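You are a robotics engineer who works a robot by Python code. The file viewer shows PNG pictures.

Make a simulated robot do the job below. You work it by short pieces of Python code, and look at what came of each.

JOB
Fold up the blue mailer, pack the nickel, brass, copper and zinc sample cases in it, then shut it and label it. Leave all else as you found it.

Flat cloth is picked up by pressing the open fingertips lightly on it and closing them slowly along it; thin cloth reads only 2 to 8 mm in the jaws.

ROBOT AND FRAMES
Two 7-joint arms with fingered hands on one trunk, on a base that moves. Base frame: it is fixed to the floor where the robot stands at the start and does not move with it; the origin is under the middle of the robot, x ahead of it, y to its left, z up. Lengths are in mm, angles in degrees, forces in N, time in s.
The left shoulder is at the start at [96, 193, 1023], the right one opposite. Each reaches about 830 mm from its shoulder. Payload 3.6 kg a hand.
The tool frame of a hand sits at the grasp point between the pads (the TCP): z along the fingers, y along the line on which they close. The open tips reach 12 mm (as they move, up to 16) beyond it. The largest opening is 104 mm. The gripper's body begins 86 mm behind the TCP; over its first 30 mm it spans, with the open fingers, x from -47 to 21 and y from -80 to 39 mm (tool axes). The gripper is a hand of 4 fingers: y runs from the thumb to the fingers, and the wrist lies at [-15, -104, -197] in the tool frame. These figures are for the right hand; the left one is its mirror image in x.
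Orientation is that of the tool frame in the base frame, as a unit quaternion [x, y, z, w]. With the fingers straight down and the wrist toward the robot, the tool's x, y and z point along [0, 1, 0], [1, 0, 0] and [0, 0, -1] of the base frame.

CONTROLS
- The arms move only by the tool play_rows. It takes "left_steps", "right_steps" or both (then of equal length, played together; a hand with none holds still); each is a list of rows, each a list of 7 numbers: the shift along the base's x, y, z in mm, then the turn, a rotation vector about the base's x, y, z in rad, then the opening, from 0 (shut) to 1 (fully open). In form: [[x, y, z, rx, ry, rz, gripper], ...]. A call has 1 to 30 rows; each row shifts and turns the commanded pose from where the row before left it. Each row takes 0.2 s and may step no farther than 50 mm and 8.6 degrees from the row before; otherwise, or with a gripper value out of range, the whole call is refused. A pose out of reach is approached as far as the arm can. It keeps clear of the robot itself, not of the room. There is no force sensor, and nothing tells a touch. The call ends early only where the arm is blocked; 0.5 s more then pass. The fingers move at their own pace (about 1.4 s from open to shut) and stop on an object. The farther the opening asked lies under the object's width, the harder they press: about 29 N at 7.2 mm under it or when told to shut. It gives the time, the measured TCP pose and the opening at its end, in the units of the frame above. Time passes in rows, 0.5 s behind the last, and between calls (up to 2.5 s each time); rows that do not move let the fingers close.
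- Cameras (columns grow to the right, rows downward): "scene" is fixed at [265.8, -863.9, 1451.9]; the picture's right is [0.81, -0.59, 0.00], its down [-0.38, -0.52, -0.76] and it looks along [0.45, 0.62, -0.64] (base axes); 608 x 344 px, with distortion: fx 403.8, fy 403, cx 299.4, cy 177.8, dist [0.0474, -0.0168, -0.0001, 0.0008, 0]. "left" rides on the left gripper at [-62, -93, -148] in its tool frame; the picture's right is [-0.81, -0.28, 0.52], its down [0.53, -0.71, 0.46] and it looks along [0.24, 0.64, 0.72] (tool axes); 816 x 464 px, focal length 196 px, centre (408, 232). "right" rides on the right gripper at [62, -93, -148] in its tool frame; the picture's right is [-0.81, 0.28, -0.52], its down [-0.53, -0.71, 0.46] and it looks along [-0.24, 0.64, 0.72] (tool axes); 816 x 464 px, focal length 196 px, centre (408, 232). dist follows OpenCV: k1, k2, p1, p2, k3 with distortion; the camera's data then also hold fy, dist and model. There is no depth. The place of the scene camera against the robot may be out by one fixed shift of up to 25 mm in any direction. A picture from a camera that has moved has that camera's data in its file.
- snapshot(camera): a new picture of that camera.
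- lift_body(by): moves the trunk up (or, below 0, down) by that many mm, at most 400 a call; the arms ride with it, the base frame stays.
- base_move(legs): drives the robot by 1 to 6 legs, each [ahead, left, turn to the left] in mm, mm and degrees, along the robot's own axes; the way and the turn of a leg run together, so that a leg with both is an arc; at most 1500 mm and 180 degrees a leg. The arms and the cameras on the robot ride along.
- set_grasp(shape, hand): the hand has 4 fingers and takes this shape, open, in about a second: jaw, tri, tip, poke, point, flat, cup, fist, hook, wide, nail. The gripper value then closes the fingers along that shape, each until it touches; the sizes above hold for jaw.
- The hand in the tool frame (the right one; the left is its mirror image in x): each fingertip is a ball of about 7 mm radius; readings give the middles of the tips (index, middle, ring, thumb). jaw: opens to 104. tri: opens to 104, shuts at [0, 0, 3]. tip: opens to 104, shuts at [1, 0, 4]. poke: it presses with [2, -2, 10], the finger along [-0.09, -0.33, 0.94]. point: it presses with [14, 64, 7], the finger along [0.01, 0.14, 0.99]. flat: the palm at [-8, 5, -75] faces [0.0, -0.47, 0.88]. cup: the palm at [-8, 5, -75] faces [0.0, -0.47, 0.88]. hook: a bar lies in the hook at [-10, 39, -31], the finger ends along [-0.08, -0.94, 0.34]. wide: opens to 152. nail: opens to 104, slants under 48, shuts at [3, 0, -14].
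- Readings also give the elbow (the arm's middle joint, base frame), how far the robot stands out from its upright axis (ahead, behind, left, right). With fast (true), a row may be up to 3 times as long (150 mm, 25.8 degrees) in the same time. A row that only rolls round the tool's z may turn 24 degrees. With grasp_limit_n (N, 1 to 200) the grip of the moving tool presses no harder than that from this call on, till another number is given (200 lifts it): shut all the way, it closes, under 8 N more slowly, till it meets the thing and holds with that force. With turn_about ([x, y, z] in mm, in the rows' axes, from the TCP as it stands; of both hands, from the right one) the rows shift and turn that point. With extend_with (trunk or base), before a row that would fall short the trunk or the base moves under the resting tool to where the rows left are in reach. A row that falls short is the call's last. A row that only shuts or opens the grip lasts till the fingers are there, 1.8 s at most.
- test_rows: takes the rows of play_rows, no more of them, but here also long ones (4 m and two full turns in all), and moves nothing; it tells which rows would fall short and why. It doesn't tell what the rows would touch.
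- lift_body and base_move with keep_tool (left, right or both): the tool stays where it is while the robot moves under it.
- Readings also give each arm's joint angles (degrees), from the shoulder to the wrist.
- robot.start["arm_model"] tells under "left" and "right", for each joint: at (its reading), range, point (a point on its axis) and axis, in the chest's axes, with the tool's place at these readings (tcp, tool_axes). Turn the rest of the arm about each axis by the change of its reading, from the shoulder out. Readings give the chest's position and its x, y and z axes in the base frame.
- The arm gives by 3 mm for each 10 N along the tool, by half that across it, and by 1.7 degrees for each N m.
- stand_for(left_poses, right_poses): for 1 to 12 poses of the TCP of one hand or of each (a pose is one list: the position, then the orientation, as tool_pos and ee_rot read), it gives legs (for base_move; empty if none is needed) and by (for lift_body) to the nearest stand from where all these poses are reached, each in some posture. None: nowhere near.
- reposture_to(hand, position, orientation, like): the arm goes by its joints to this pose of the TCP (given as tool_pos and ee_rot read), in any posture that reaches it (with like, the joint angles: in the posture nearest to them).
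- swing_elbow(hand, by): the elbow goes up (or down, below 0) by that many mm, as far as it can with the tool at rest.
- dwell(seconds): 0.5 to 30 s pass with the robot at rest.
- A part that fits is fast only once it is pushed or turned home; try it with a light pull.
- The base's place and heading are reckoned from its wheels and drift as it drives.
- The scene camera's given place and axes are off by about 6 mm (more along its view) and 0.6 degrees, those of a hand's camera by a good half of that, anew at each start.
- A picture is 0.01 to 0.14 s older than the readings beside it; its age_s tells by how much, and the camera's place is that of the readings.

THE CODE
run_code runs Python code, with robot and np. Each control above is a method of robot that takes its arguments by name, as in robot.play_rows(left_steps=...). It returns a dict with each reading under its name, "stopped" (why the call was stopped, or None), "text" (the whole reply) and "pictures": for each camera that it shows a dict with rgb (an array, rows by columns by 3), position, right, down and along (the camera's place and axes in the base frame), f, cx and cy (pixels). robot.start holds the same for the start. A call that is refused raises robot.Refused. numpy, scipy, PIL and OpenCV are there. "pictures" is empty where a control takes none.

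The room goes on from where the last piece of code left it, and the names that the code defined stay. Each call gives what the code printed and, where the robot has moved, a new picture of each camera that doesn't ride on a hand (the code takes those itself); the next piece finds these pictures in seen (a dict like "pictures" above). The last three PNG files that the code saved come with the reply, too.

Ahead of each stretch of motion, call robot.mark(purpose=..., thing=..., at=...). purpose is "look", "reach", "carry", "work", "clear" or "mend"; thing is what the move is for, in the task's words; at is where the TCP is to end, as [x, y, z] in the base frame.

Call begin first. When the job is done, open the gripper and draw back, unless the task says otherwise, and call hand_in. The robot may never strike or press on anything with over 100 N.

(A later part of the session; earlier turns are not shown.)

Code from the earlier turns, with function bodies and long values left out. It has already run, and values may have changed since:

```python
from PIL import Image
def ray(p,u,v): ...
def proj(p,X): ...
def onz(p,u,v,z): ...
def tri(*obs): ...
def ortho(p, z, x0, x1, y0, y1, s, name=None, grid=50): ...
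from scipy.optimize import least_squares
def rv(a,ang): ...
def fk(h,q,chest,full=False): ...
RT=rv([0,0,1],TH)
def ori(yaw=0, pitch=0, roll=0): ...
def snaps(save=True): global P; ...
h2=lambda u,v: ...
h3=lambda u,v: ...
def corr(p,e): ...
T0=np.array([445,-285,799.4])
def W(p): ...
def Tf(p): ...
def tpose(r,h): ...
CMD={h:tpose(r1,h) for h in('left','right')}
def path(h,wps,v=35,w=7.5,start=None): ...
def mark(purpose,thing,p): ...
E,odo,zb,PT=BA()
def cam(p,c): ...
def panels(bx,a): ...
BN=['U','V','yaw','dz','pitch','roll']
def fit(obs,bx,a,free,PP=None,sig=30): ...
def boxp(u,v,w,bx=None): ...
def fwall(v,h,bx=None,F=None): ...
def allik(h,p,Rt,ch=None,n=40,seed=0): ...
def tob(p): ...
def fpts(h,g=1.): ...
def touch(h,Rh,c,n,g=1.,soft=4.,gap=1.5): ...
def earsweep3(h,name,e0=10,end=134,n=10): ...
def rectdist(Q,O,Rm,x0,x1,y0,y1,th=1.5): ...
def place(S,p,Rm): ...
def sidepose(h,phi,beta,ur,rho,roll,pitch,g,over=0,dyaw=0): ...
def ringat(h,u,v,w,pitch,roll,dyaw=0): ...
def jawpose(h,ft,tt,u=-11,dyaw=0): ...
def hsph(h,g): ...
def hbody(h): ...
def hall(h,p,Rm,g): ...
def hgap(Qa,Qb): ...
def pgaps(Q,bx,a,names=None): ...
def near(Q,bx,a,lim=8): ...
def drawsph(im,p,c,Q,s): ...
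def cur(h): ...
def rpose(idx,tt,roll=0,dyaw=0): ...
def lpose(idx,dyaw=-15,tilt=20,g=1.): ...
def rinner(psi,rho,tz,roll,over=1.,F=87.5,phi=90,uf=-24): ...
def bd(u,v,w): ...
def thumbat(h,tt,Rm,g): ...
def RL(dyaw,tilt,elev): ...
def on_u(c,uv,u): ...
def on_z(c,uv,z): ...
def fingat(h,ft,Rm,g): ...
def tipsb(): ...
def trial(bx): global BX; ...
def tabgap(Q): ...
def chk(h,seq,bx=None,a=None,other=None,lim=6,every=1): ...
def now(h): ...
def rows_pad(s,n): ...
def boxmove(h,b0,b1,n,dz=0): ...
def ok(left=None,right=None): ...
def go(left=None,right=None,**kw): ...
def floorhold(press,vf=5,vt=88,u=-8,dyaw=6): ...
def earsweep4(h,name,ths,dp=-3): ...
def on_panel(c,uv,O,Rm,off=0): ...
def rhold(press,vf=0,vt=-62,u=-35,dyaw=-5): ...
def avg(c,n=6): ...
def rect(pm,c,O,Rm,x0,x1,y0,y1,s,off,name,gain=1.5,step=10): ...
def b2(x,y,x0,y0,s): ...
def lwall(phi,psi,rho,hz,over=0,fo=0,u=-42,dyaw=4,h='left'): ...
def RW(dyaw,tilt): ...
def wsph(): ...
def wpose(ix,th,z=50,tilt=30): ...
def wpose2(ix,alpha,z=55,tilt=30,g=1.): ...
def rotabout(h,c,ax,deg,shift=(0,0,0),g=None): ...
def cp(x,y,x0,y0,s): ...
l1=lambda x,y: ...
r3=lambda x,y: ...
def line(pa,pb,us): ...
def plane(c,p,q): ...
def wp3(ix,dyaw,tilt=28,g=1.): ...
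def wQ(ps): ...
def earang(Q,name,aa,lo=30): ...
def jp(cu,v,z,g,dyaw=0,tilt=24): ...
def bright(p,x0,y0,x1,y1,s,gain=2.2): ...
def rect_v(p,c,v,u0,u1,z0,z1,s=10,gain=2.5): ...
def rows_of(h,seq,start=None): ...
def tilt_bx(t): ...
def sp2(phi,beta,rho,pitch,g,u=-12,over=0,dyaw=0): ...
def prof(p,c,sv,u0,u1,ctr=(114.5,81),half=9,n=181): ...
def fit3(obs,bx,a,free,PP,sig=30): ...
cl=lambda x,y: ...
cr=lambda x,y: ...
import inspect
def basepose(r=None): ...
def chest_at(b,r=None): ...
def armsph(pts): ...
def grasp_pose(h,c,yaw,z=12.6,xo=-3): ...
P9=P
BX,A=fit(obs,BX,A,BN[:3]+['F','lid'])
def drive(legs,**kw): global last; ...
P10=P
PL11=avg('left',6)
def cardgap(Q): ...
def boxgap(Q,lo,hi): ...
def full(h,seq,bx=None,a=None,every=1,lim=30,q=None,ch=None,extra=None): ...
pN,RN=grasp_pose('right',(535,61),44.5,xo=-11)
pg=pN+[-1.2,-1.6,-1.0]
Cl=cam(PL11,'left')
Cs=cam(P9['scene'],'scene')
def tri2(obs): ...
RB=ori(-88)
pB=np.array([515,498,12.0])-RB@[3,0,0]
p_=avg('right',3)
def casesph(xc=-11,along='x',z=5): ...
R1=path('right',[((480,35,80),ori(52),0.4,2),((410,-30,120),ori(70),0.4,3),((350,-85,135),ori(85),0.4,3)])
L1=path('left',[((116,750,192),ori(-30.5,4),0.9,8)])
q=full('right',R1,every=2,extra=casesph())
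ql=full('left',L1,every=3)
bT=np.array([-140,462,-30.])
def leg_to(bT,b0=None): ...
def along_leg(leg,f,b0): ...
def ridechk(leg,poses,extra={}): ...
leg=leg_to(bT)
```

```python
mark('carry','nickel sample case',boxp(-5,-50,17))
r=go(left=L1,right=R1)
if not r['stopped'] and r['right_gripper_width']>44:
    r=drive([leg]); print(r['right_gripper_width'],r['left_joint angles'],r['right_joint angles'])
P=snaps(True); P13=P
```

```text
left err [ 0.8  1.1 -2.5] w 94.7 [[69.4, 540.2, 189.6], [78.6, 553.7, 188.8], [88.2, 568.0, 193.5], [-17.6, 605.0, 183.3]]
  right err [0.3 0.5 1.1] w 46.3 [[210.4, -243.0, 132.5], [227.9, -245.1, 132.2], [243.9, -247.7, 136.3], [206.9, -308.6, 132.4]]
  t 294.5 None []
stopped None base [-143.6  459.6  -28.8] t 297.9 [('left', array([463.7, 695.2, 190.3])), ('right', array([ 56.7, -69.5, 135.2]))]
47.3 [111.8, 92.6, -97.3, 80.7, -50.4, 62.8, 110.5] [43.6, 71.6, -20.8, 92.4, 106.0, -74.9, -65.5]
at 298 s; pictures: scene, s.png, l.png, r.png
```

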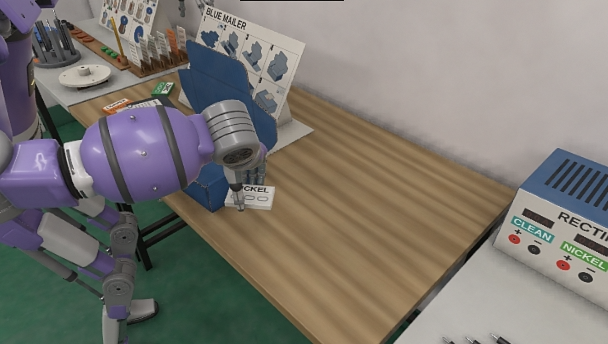

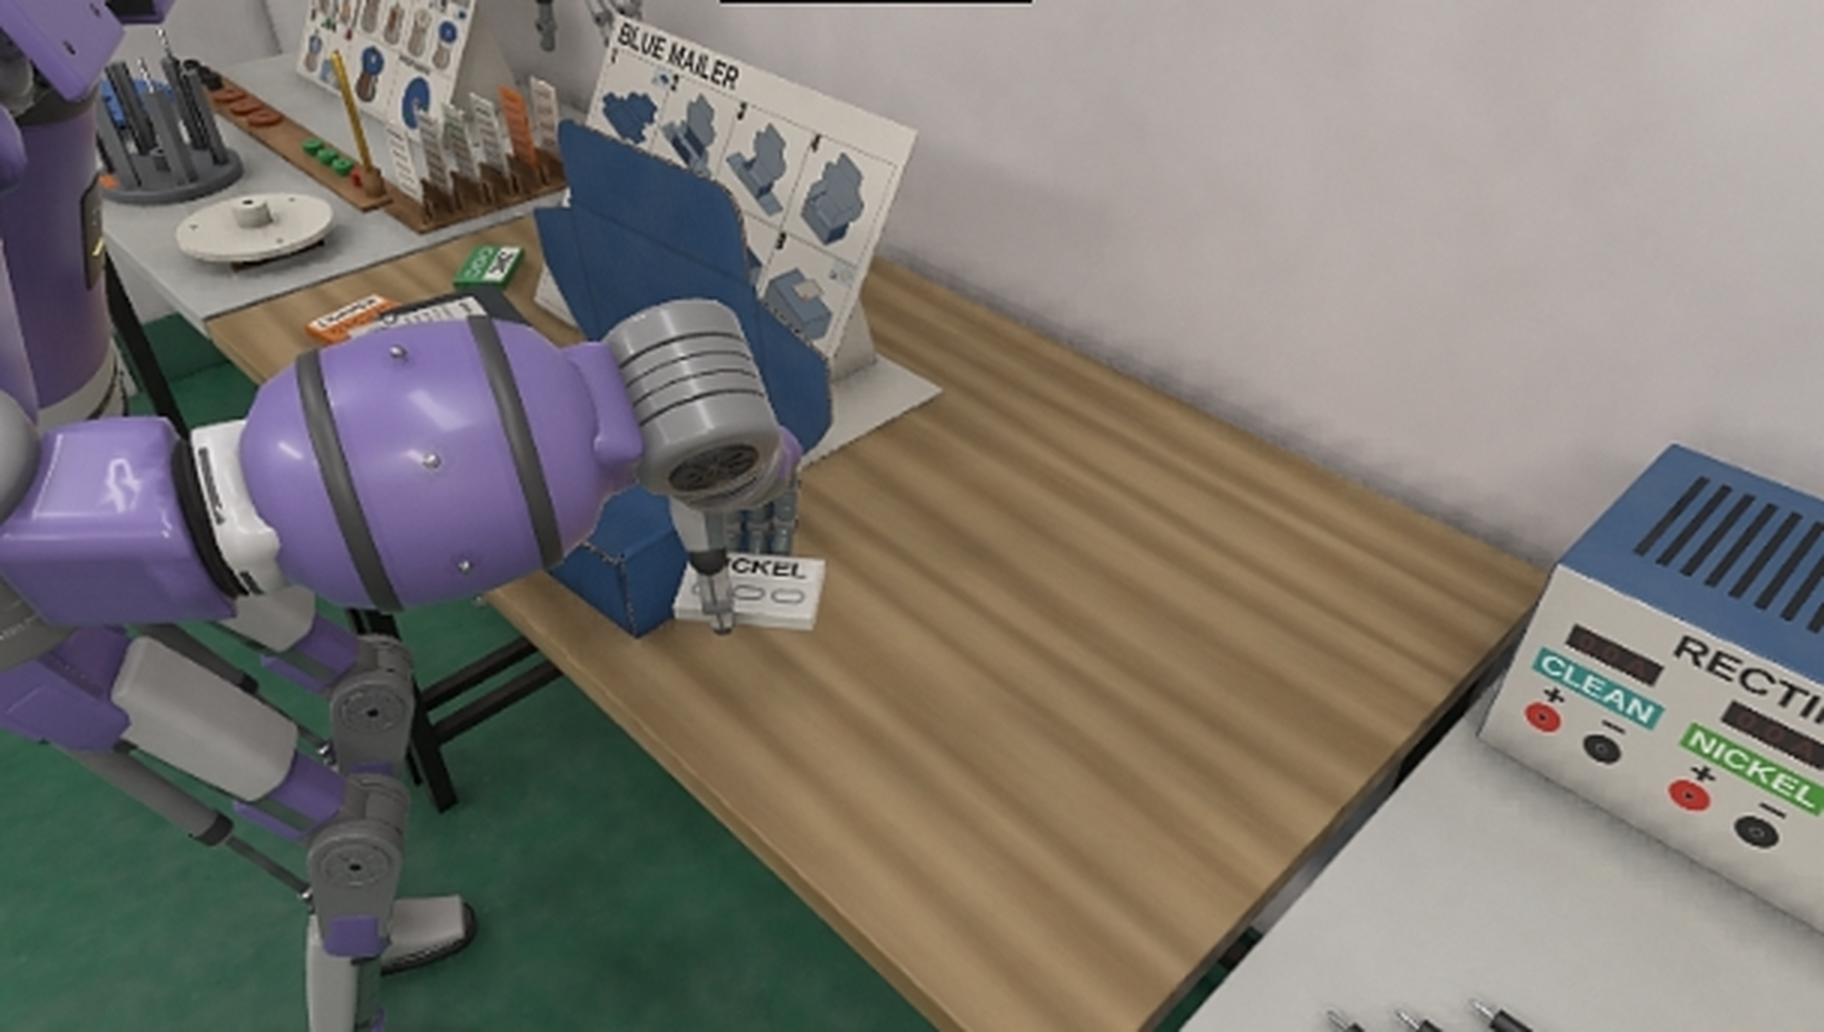

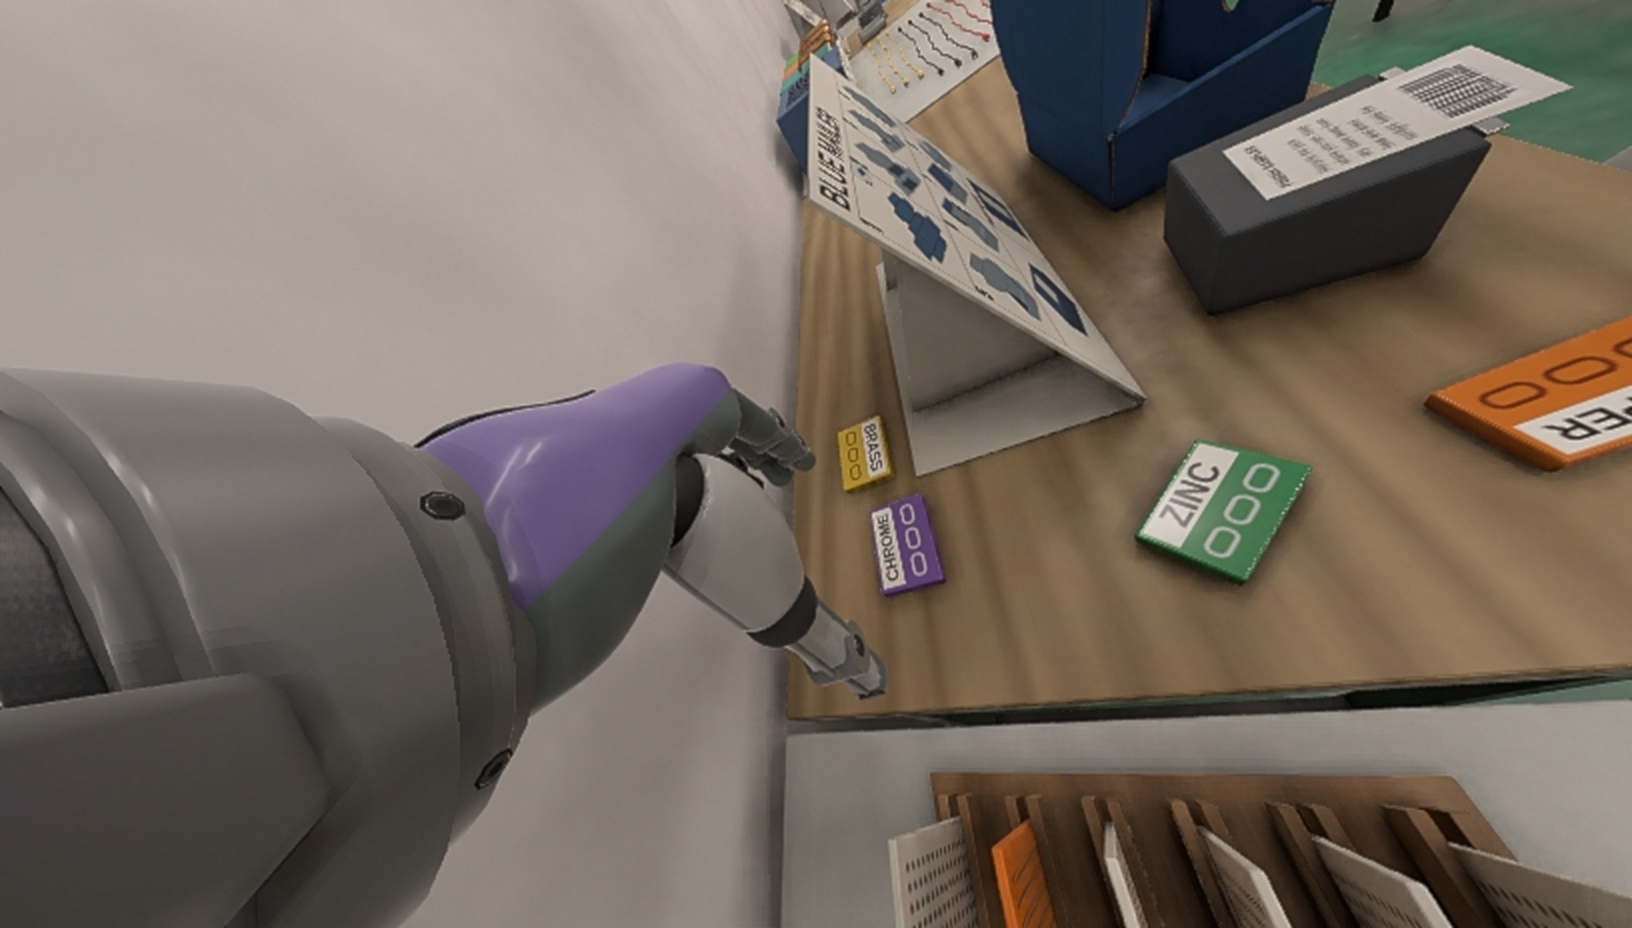

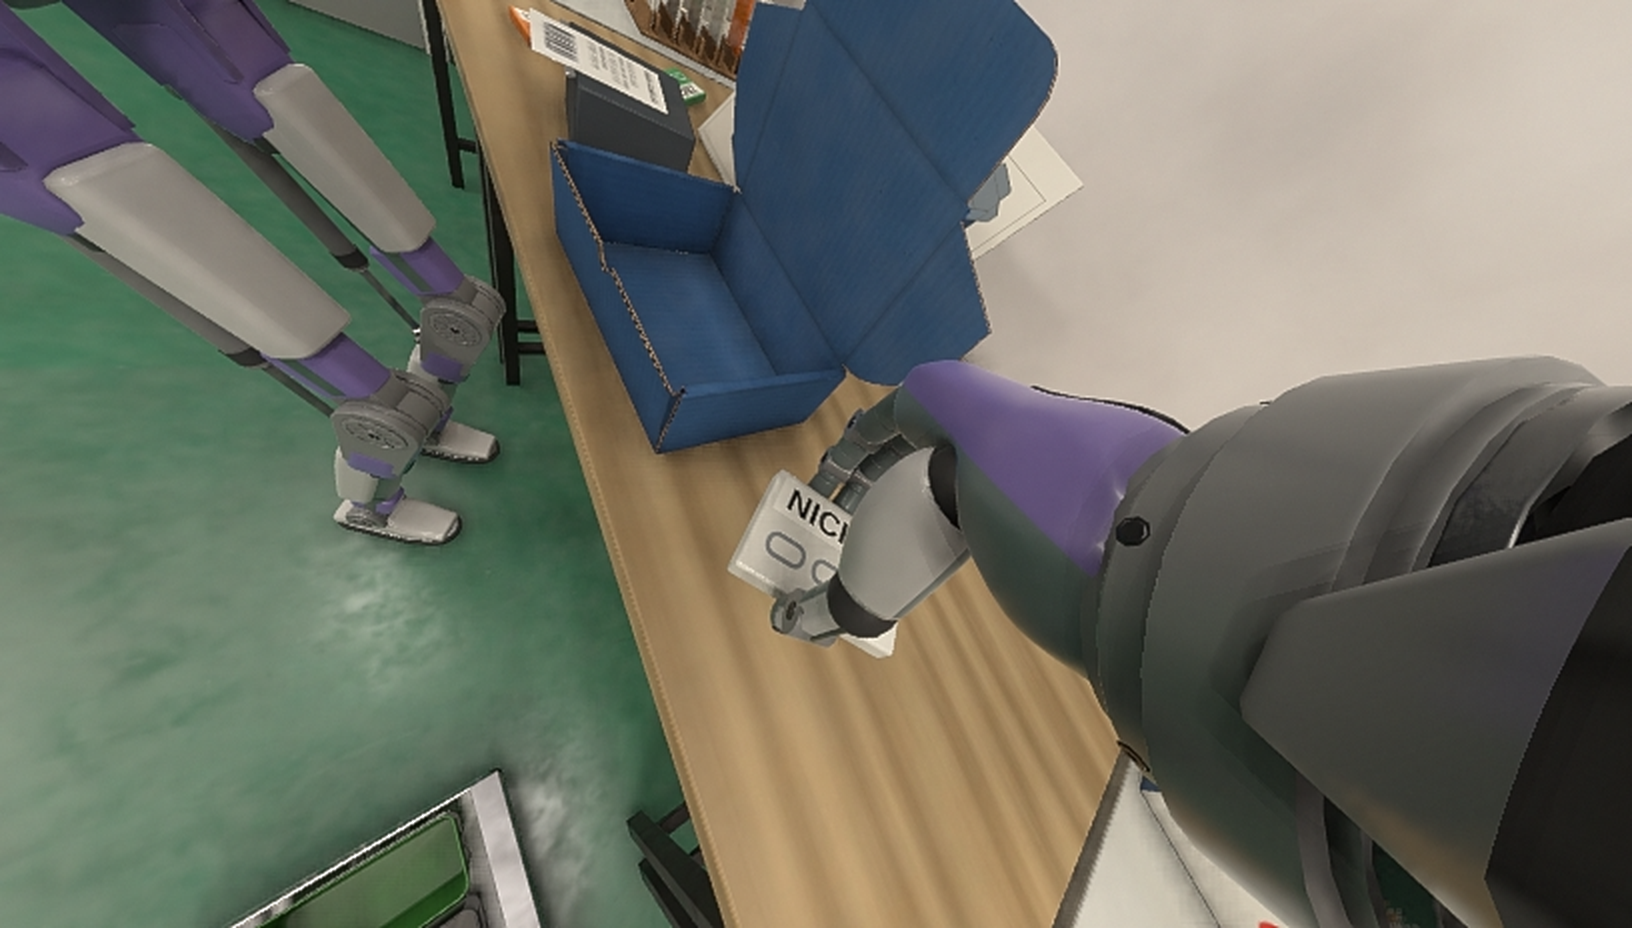

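```python
T0s,RTs=T0.copy(),RT.copy()
def cam(p,c):
    q=corr(p,E[c]); t,Rm=(T0s,RTs) if c=='scene' else (T0,RT)
    q['position']=Rm.T@(q['position']-t)
    for k in('right','down','along'): q[k]=Rm.T@q[k]
    return q
def relocate(obs,PP,apply=True):
    """obs: (camera, true table point, px in x2 picture); finds the planar drift of the odometry"""
    global T0,RT
    C={c:cam(PP[c],c) for c in set(o[0] for o in obs)}
    def res(x):
        Rz=rv([0,0,1],x[2]); return np.ravel([proj(C[c],Rz@np.array(X,float)+[x[0],x[1],0])[0]-h2(*uv) for c,X,uv in obs])
    s=least_squares(res,np.zeros(3),loss='soft_l1'); x=s.x; Rz=rv([0,0,1],x[2])
    print('drift',x.round(2),'at box',(Rz@[120,175,0]+[x[0],x[1],0]-[120,175,0]).round(1),'res',np.linalg.norm(s.fun.reshape(-1,2),axis=1).round(1).tolist())
    if apply:
        old={h:(W(CMD[h][0]),RT@CMD[h][1]) for h in CMD}
        T0=T0+RT@[x[0],x[1],0]; RT=RT@Rz
        for h in old: CMD[h]=(Tf(old[h][0]),RT.T@old[h][1])
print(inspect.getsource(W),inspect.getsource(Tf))
PL13=avg('left',6); PR13=avg('right',6); PP={'left':PL13,'right':PR13}
# box from the scene camera (fixed in the room)
obs=[('scene','base',(-78.2,-119),(638,636)),('scene','base',(78.2,-119),(788,541)),('scene','base',(-78.2,119),(459,504)),('scene','F',2,(435,432)),('scene','F',3,(620,562)),('scene','wR',5,(833,366)),('scene','wL',5,(536,210))]
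bxs,As=fit(obs,BX,A,BN[:3]+['F','lid'],PP={'scene':P10['scene']})
pl,fr=panels(bxs,As); bp=lambda u,v: fr['base'][0]+fr['base'][1]@[u,v,-2.3]
LM=[('left',(272,550,0.6),(1144,401)),('left',(418.2,550.2,262.8),(811,202)),('left',(416.4,132.8,264),(812,55)),('left',(286,693,11),(1247,573)),('left',(225,637,11),(1310,465)),('left',(163,612,11),(1433,393)),('left',bp(78.2,119),(1114,209)),
('right',bp(-78.2,-119),(659,452)),('right',bp(78.2,-119),(802,422)),('right',pl['F'][2],(552,143)),('right',pl['F'][3],(680,392)),('right',(416.4,132.8,264),(1082,185)),('right',pl['wR'][5],(991,331))]
relocate(LM,PP,apply=False)
ortho(cam(PL13,'left'),11.5,410,630,420,700,5,'a.png')
```

```text
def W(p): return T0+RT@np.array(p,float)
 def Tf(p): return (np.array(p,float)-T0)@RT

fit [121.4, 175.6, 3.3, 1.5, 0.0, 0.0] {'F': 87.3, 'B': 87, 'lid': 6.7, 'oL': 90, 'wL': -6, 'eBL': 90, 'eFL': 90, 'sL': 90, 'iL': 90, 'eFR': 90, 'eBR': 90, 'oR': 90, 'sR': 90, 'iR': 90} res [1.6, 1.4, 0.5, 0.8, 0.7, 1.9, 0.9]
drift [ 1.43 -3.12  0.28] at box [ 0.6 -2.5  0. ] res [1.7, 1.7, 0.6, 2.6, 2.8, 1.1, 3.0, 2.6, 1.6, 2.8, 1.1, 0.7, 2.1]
at 298 s; pictures: a.png
```

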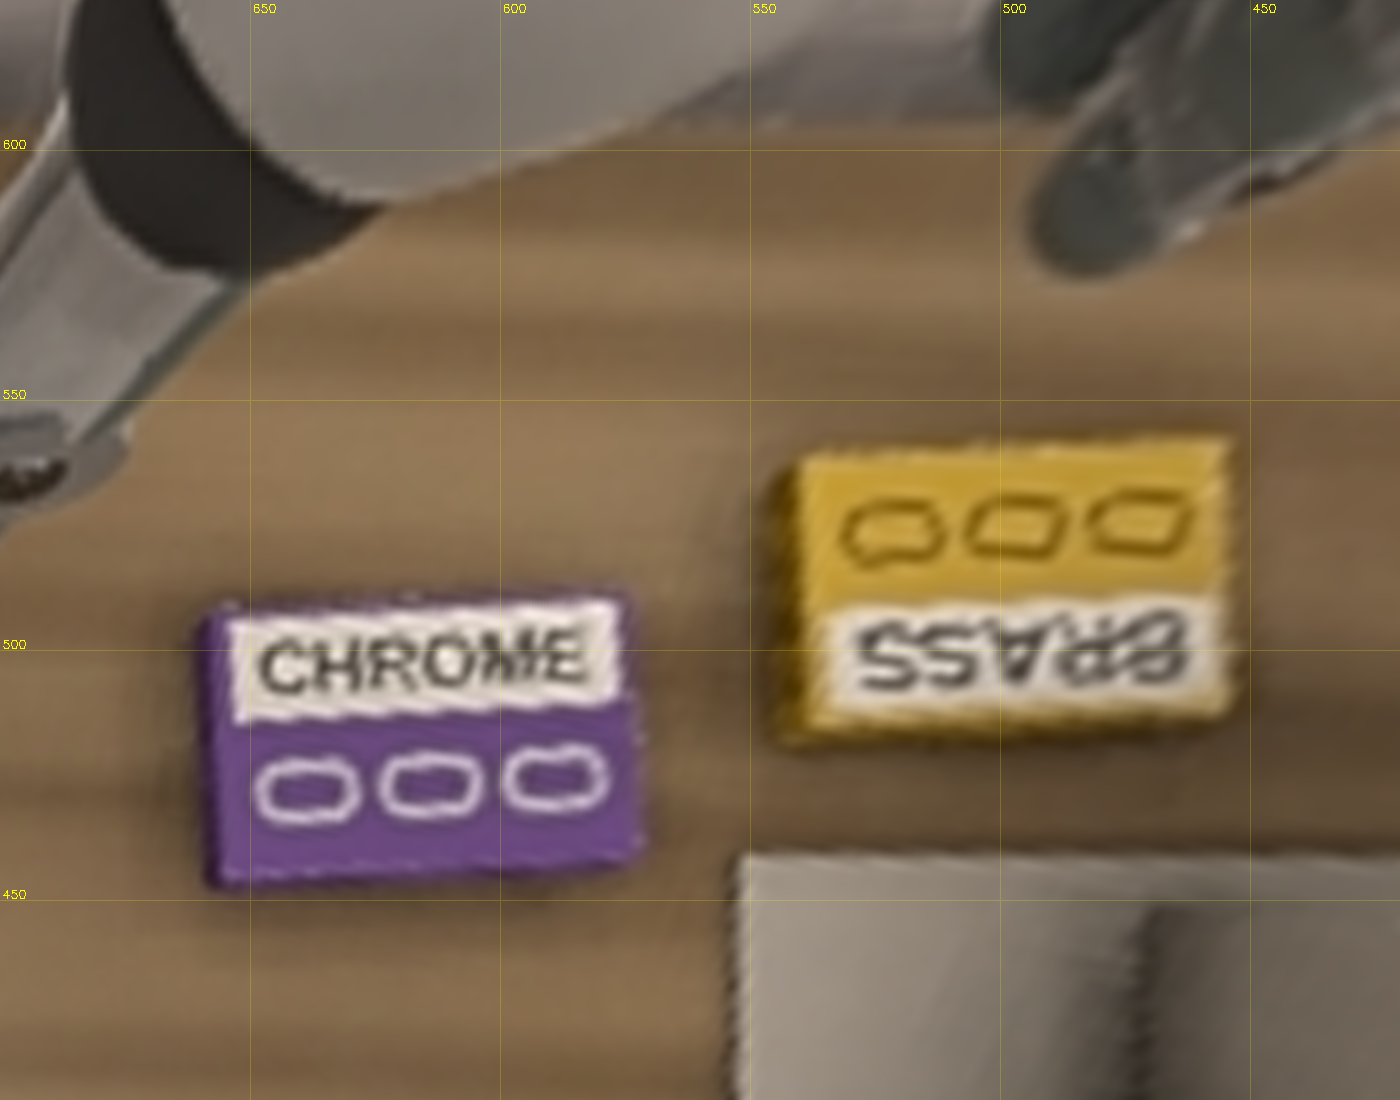

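```python
relocate(LM,PP,apply=True); BX,A=bxs,As; A['F']=86.7
RP=ori(90+BX[2]); pP=boxp(-12,-50,16.8)
R1=path('right',[((88,20,128),ori(66),0.4,3),(pP+[-3,-14,100],ori(87),0.4,3),(pP+[0,0,70],RP,0.4,1),(pP+[0,0,22],RP,0.4,2),(pP,RP,0.4,2)])
full('right',R1,extra=casesph(),lim=20)
RB=ori(-87.7); pB=np.array([514.3,497,11.5])-RB@[5,0,0]
L1=path('left',[((505,630,130),ori(-82),1.0,3),((510,535,70),RB,1.0,3),(pB+[0,0,26],RB,1.0,3)])
full('left',L1+path('left',[(pB,RB,1.0,2)],start=L1[-1]),lim=45)
print(ok(left=L1+path('left',[(pB,RB,1.0,2)],start=L1[-1]),right=R1))
```

```text
drift [ 1.43 -3.12  0.28] at box [ 0.6 -2.5  0. ] res [1.7, 1.7, 0.6, 2.6, 2.8, 1.1, 3.0, 2.6, 1.6, 2.8, 1.1, 0.7, 2.1]
   r 0 [67, -38, 133] [48, 69, -25, 95, 105, -78, -68] e 0 0 mg 37 el [-258, -22, 323] {}
   r 1 [78, -9, 131] [53, 66, -30, 97, 105, -81, -70] e 0 0 mg 34 el [-242, -23, 316] {}
   r 2 [88, 20, 128] [58, 64, -37, 99, 105, -83, -73] e 0 0 mg 32 el [-224, -24, 313] {}
   r 3 [96, 53, 125] [63, 62, -43, 101, 104, -83, -73] e 0 0 mg 32 el [-208, -25, 311] {}
   r 4 [104, 86, 122] [67, 59, -50, 104, 104, -84, -74] e 0 0 mg 31 el [-189, -26, 309] {}
   r 5 [109, 111, 117] [72, 56, -56, 104, 104, -84, -76] e 0 0 mg 31 el [-169, -25, 309] {}
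   r 6 [112, 125, 87] [73, 53, -62, 102, 103, -83, -82] e 0 0 mg 32 el [-153, -21, 301] {'arm-tuck': 30.6}
   r 7 [112, 125, 60] [72, 52, -65, 99, 102, -80, -85] e 0 0 mg 35 el [-151, -18, 295] {'hand-iR': 17.1, 'arm-tuck': 31.3}
   r 8 [112, 125, 39] [71, 52, -67, 97, 101, -78, -87] e 0 0 mg 37 el [-149, -15, 289] {'hand-iR': 17.1, 'arm-wR': 22.4}
   r 9 [112, 125, 25] [70, 51, -68, 95, 101, -77, -89] e 0 0 mg 38 el [-148, -12, 284] {'hand-base': 8.2, 'arm-wR': 18.3, 'tab': 12.1}
   r 10 [112, 125, 17] [70, 50, -68, 94, 100, -76, -90] e 0 0 mg 39 el [-147, -10, 281] {'hand-base': -0.2, 'arm-wR': 16.9, 'tab': 3.7}
   l 0 [484, 677, 170] [102, 87, -90, 76, -50, 62, 108] e 0 0 mg 53 el [194, 850, 415] {'rack': 41.0}
   l 1 [498, 655, 150] [96, 81, -85, 71, -51, 62, 107] e 0 0 mg 53 el [217, 830, 404] {}
   l 2 [505, 630, 130] [93, 76, -82, 69, -54, 62, 106] e 0 0 mg 53 el [234, 812, 392] {}
   l 3 [508, 598, 109] [90, 71, -80, 67, -55, 60, 107] e 0 0 mg 55 el [246, 794, 378] {}
   l 4 [509, 562, 87] [88, 66, -79, 65, -57, 58, 107] e 0 0 mg 57 el [259, 772, 364] {}
   l 5 [510, 535, 70] [86, 62, -78, 63, -59, 58, 107] e 0 0 mg 57 el [268, 753, 351] {'wall': 42.5}
   l 6 [510, 518, 57] [85, 59, -78, 62, -60, 56, 107] e 0 0 mg 59 el [272, 741, 342] {'armcard': 40.7, 'wall': 42.6}
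   l 7 [510, 504, 46] [84, 56, -77, 60, -61, 55, 108] e 0 0 mg 58 el [275, 731, 335] {'card': 44.1, 'armcard': 28.3, 'wall': 42.7, 'tab': 34.0}
   l 8 [509, 497, 38] [83, 55, -77, 59, -61, 55, 107] e 0 0 mg 57 el [276, 724, 330] {'card': 42.8, 'armcard': 21.9, 'wall': 43.2, 'tab': 25.9}
   l 9 [509, 497, 24] [81, 54, -76, 57, -61, 54, 106] e 0 0 mg 55 el [275, 719, 322] {'card': 42.3, 'armcard': 21.9, 'wall': 43.2, 'tab': 12.9}
   l 10 [509, 497, 12] [80, 52, -75, 54, -61, 54, 104] e 0 0 mg 52 el [275, 713, 315] {'card': 39.1, 'armcard': 23.2, 'wall': 43.2, 'tab': -0.1}
True
at 298 s; pictures: scene
```

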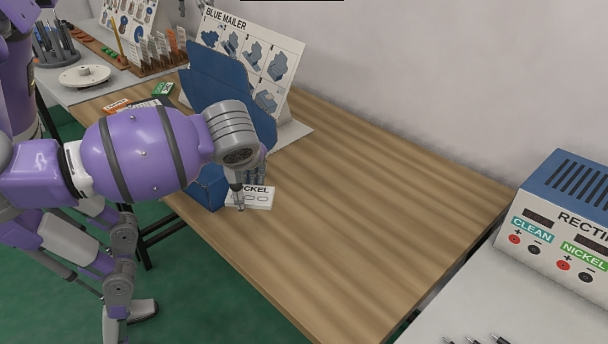

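```python
mark('carry','nickel sample case',pP)
r=go(left=L1,right=R1)
print(r['left_joint angles'],Tf(r['left_elbow']).round())
P=snaps(True)
ortho(cam(P['left'],'left'),11.5,430,600,420,640,6,'a.png')
print(tpose(r,'left')[0].round(1))
```

```text
left err [-0.6 -0.8 -1.4] w 97.7 [[399.5, 243.4, 32.2], [415.8, 238.8, 32.7], [431.7, 237.4, 37.1], [406.8, 358.1, 34.1]]
  right err [ 0.8 -0.6  2.1] w 46.9 [[-18.2, -22.4, 15.0], [0.1, -21.0, 15.2], [16.4, -22.6, 19.0], [-11.6, -86.8, 15.0]]
  t 301.3 None []
[94.6, 55.2, -98.7, 59.1, -45.7, 48.6, 101.7] [286. 719. 357.]
[508.8 496.   36.1]
at 301 s; pictures: scene, l.png, r.png, a.png
```

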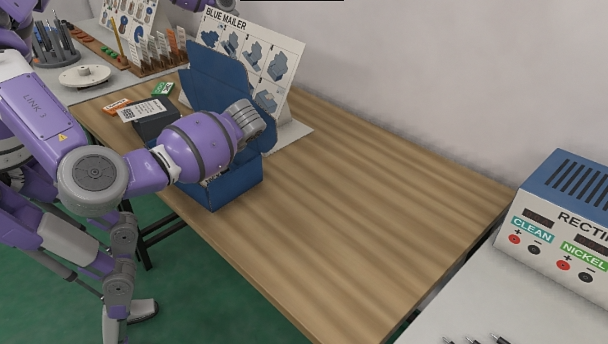

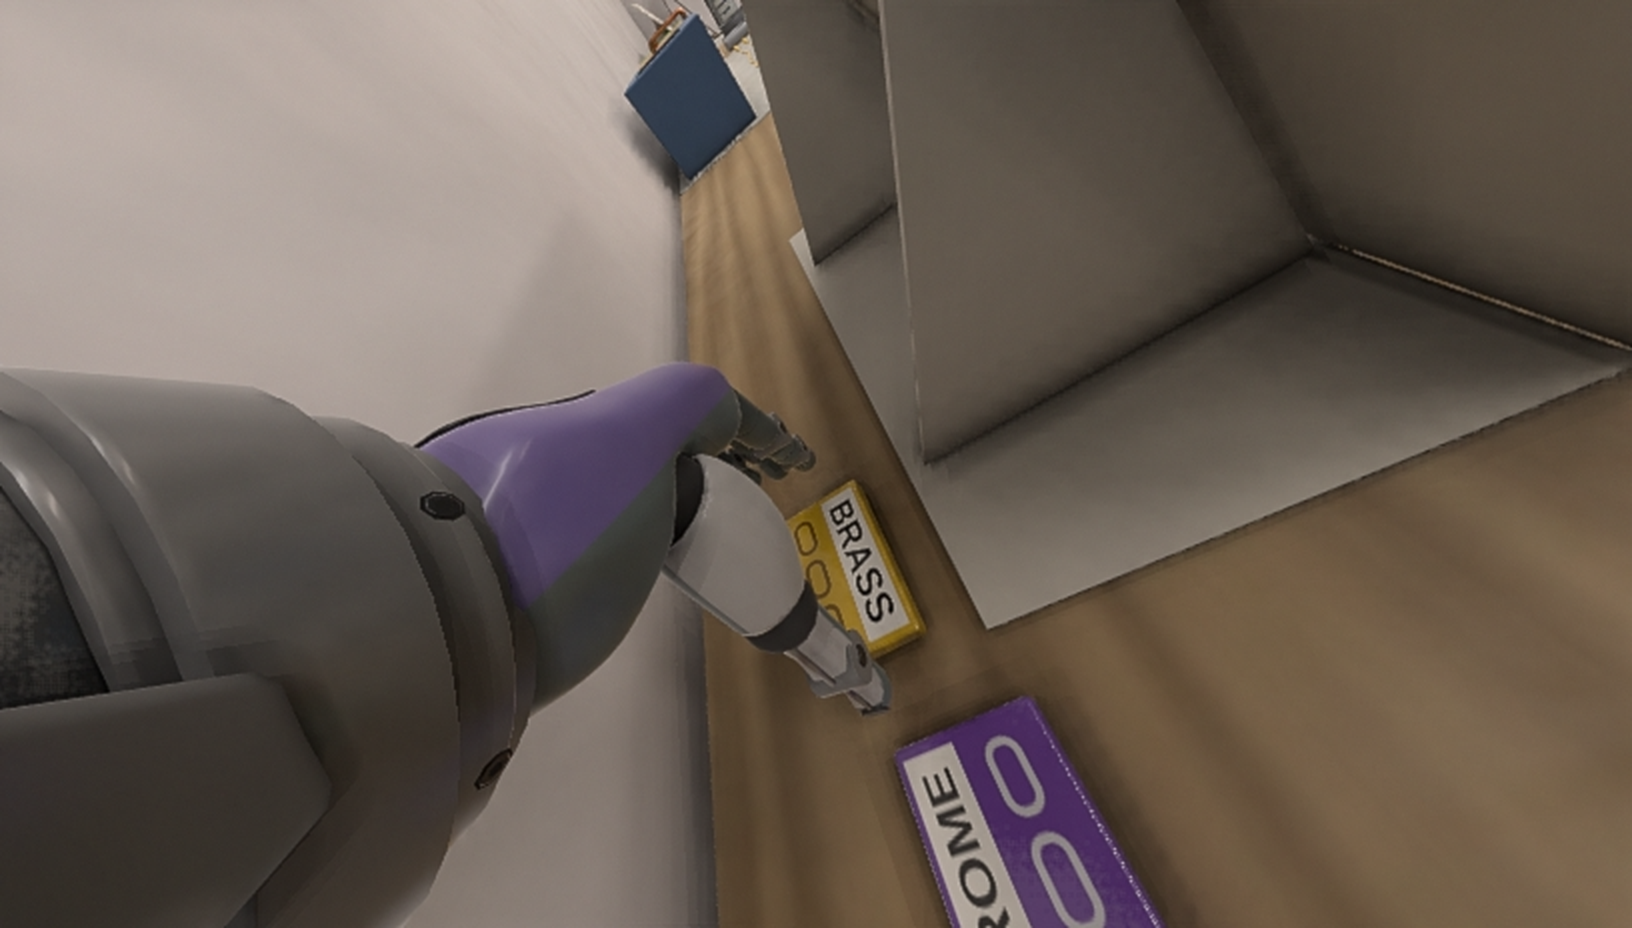

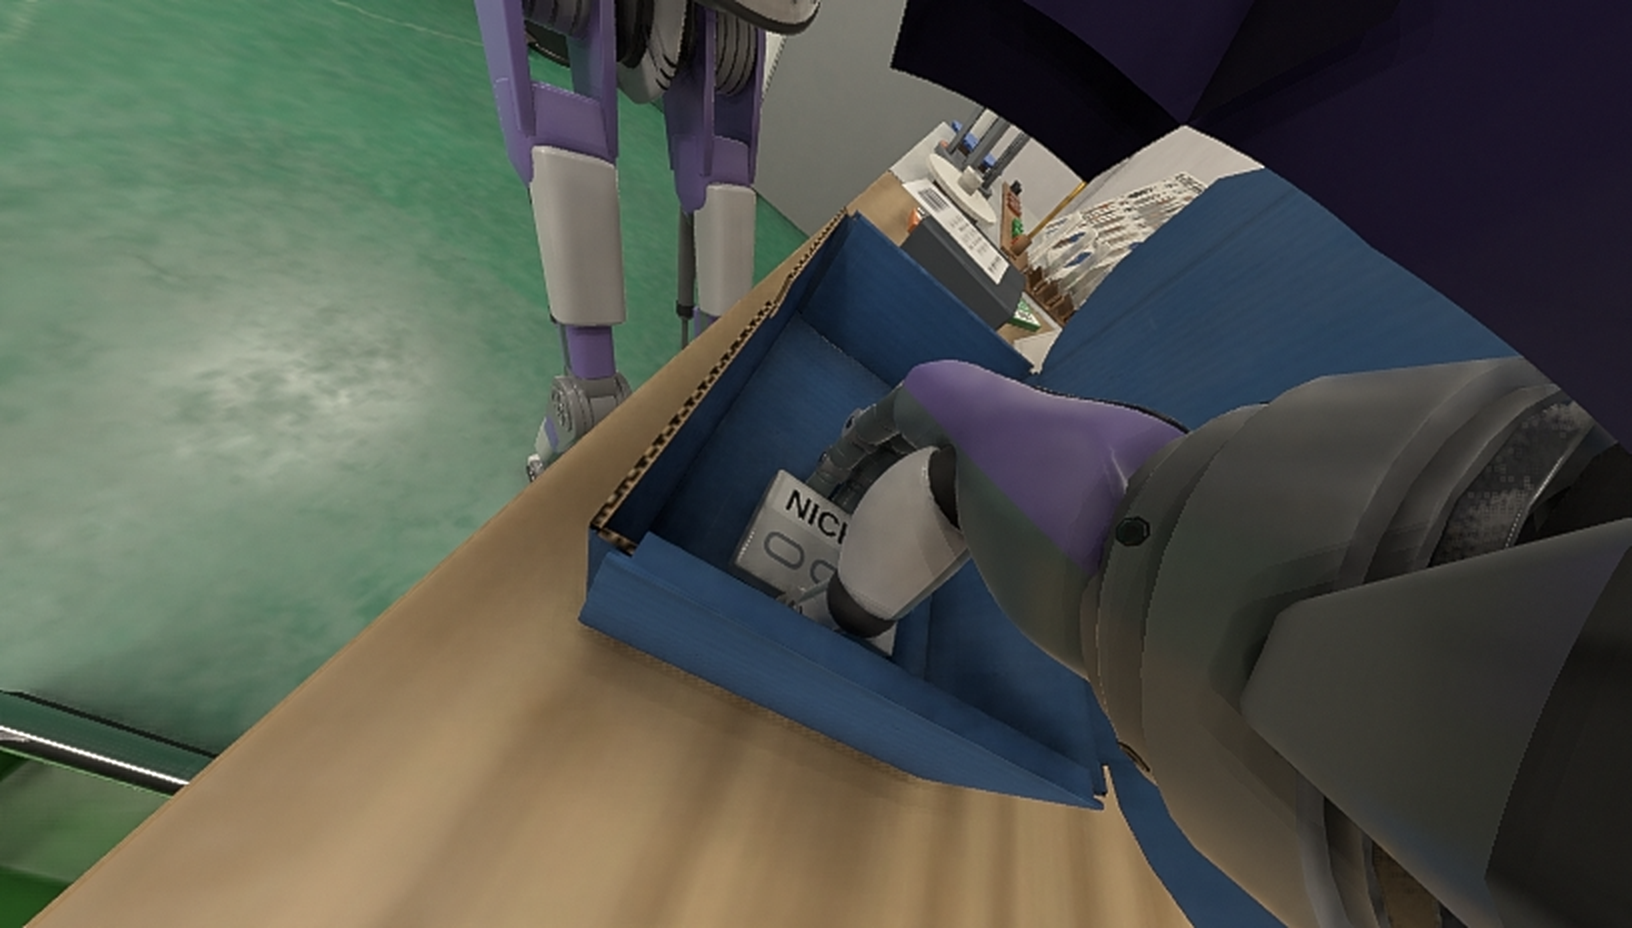

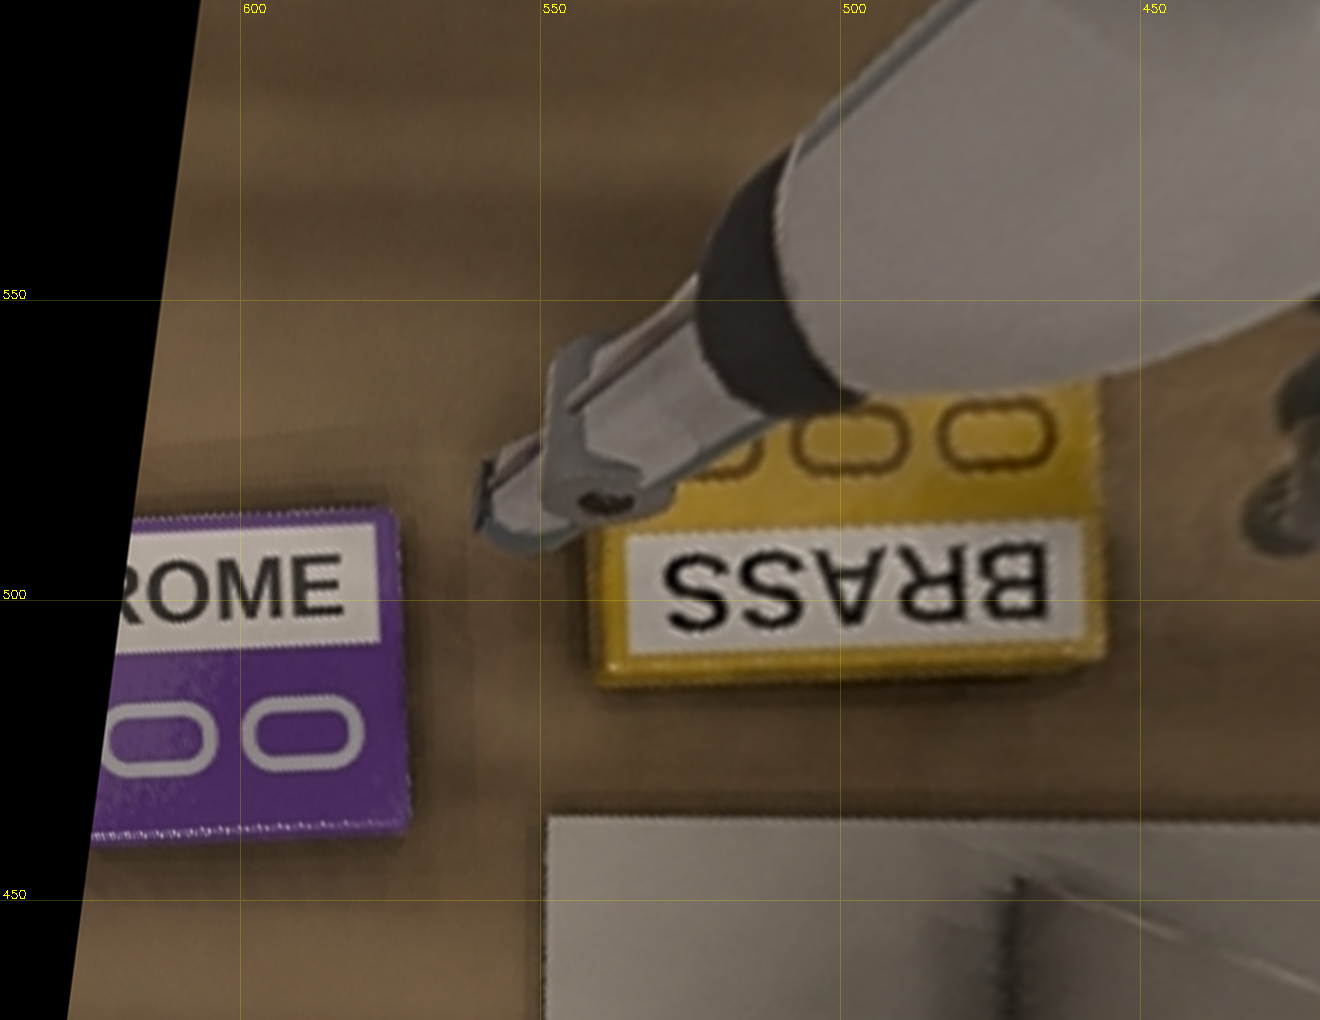

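```python
pBg=np.array([511.8,499.5,13.0])
R1=path('right',[(pP,RP,0.62,2),(pP+[0,0,45],RP,0.62,2),(pP+[-3,-10,100],ori(88),0.6,2),((85,20,135),ori(70),0.55,3),((55,-65,140),ori(55),0.5,3)])
L1=path('left',[(pBg,RB,1.0,3),(pBg,RB,0.68,2)])
full('right',R1,every=2,lim=15)
mark('reach','brass sample case',pBg)
r=go(left=L1,right=R1,grasp_limit_n=14)
print(tpose(r,'left')[0].round(1),[ (tpose(r,'left')[0]+tpose(r,'left')[1]@np.array(t)).round(1).tolist() for t in r['left_fingertips']])
P=snaps(True); P14=P
```

```text
r 0 [112, 125, 17] [59, 46, -51, 94, 92, -85, -89] e 0 0 mg 30 el [-154, 11, 246] {'hand-base': 1.3, 'arm-wR': 16.9, 'tab': 5.2}
   r 2 [112, 125, 33] [66, 50, -60, 96, 98, -81, -88] e 0 0 mg 34 el [-152, -5, 272] {'hand-iR': 11.4, 'arm-wR': 20.4}
   r 4 [111, 122, 93] [74, 55, -63, 102, 104, -81, -81] e 0 0 mg 34 el [-159, -23, 308] {'hand-sR': 12.5}
   r 6 [104, 93, 126] [76, 61, -62, 104, 109, -79, -76] e 0 0 mg 36 el [-184, -33, 333] {}
   r 8 [85, 20, 135] [74, 69, -58, 98, 113, -78, -79] e 0 0 mg 37 el [-222, -36, 352] {}
   r 10 [66, -38, 139] [71, 73, -53, 91, 115, -78, -80] e 0 0 mg 37 el [-244, -34, 361] {}
   r 11 [55, -65, 140] [68, 75, -51, 87, 116, -78, -81] e 0 0 mg 37 el [-252, -33, 364] {}
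  left err [0.4 0.1 1.1] w 84.7 [[401.5, 251.5, 9.2], [418.5, 251.5, 10.3], [436.1, 251.1, 14.1], [408.1, 346.1, 10.0]]
  right err [ 2.4 -0.3  0.7] w 52.1 [[-61.3, -207.6, 136.6], [-48.8, -217.6, 136.5], [-35.0, -226.3, 140.8], [-98.6, -263.8, 137.7]]
  t 304.3 None []
[512.2 499.6  14.1] [[507.9, 449.5, 9.2], [524.9, 450.5, 10.3], [542.5, 451.0, 14.1], [509.2, 544.3, 10.0]]
at 304 s; pictures: scene, s.png, l.png, r.png
```

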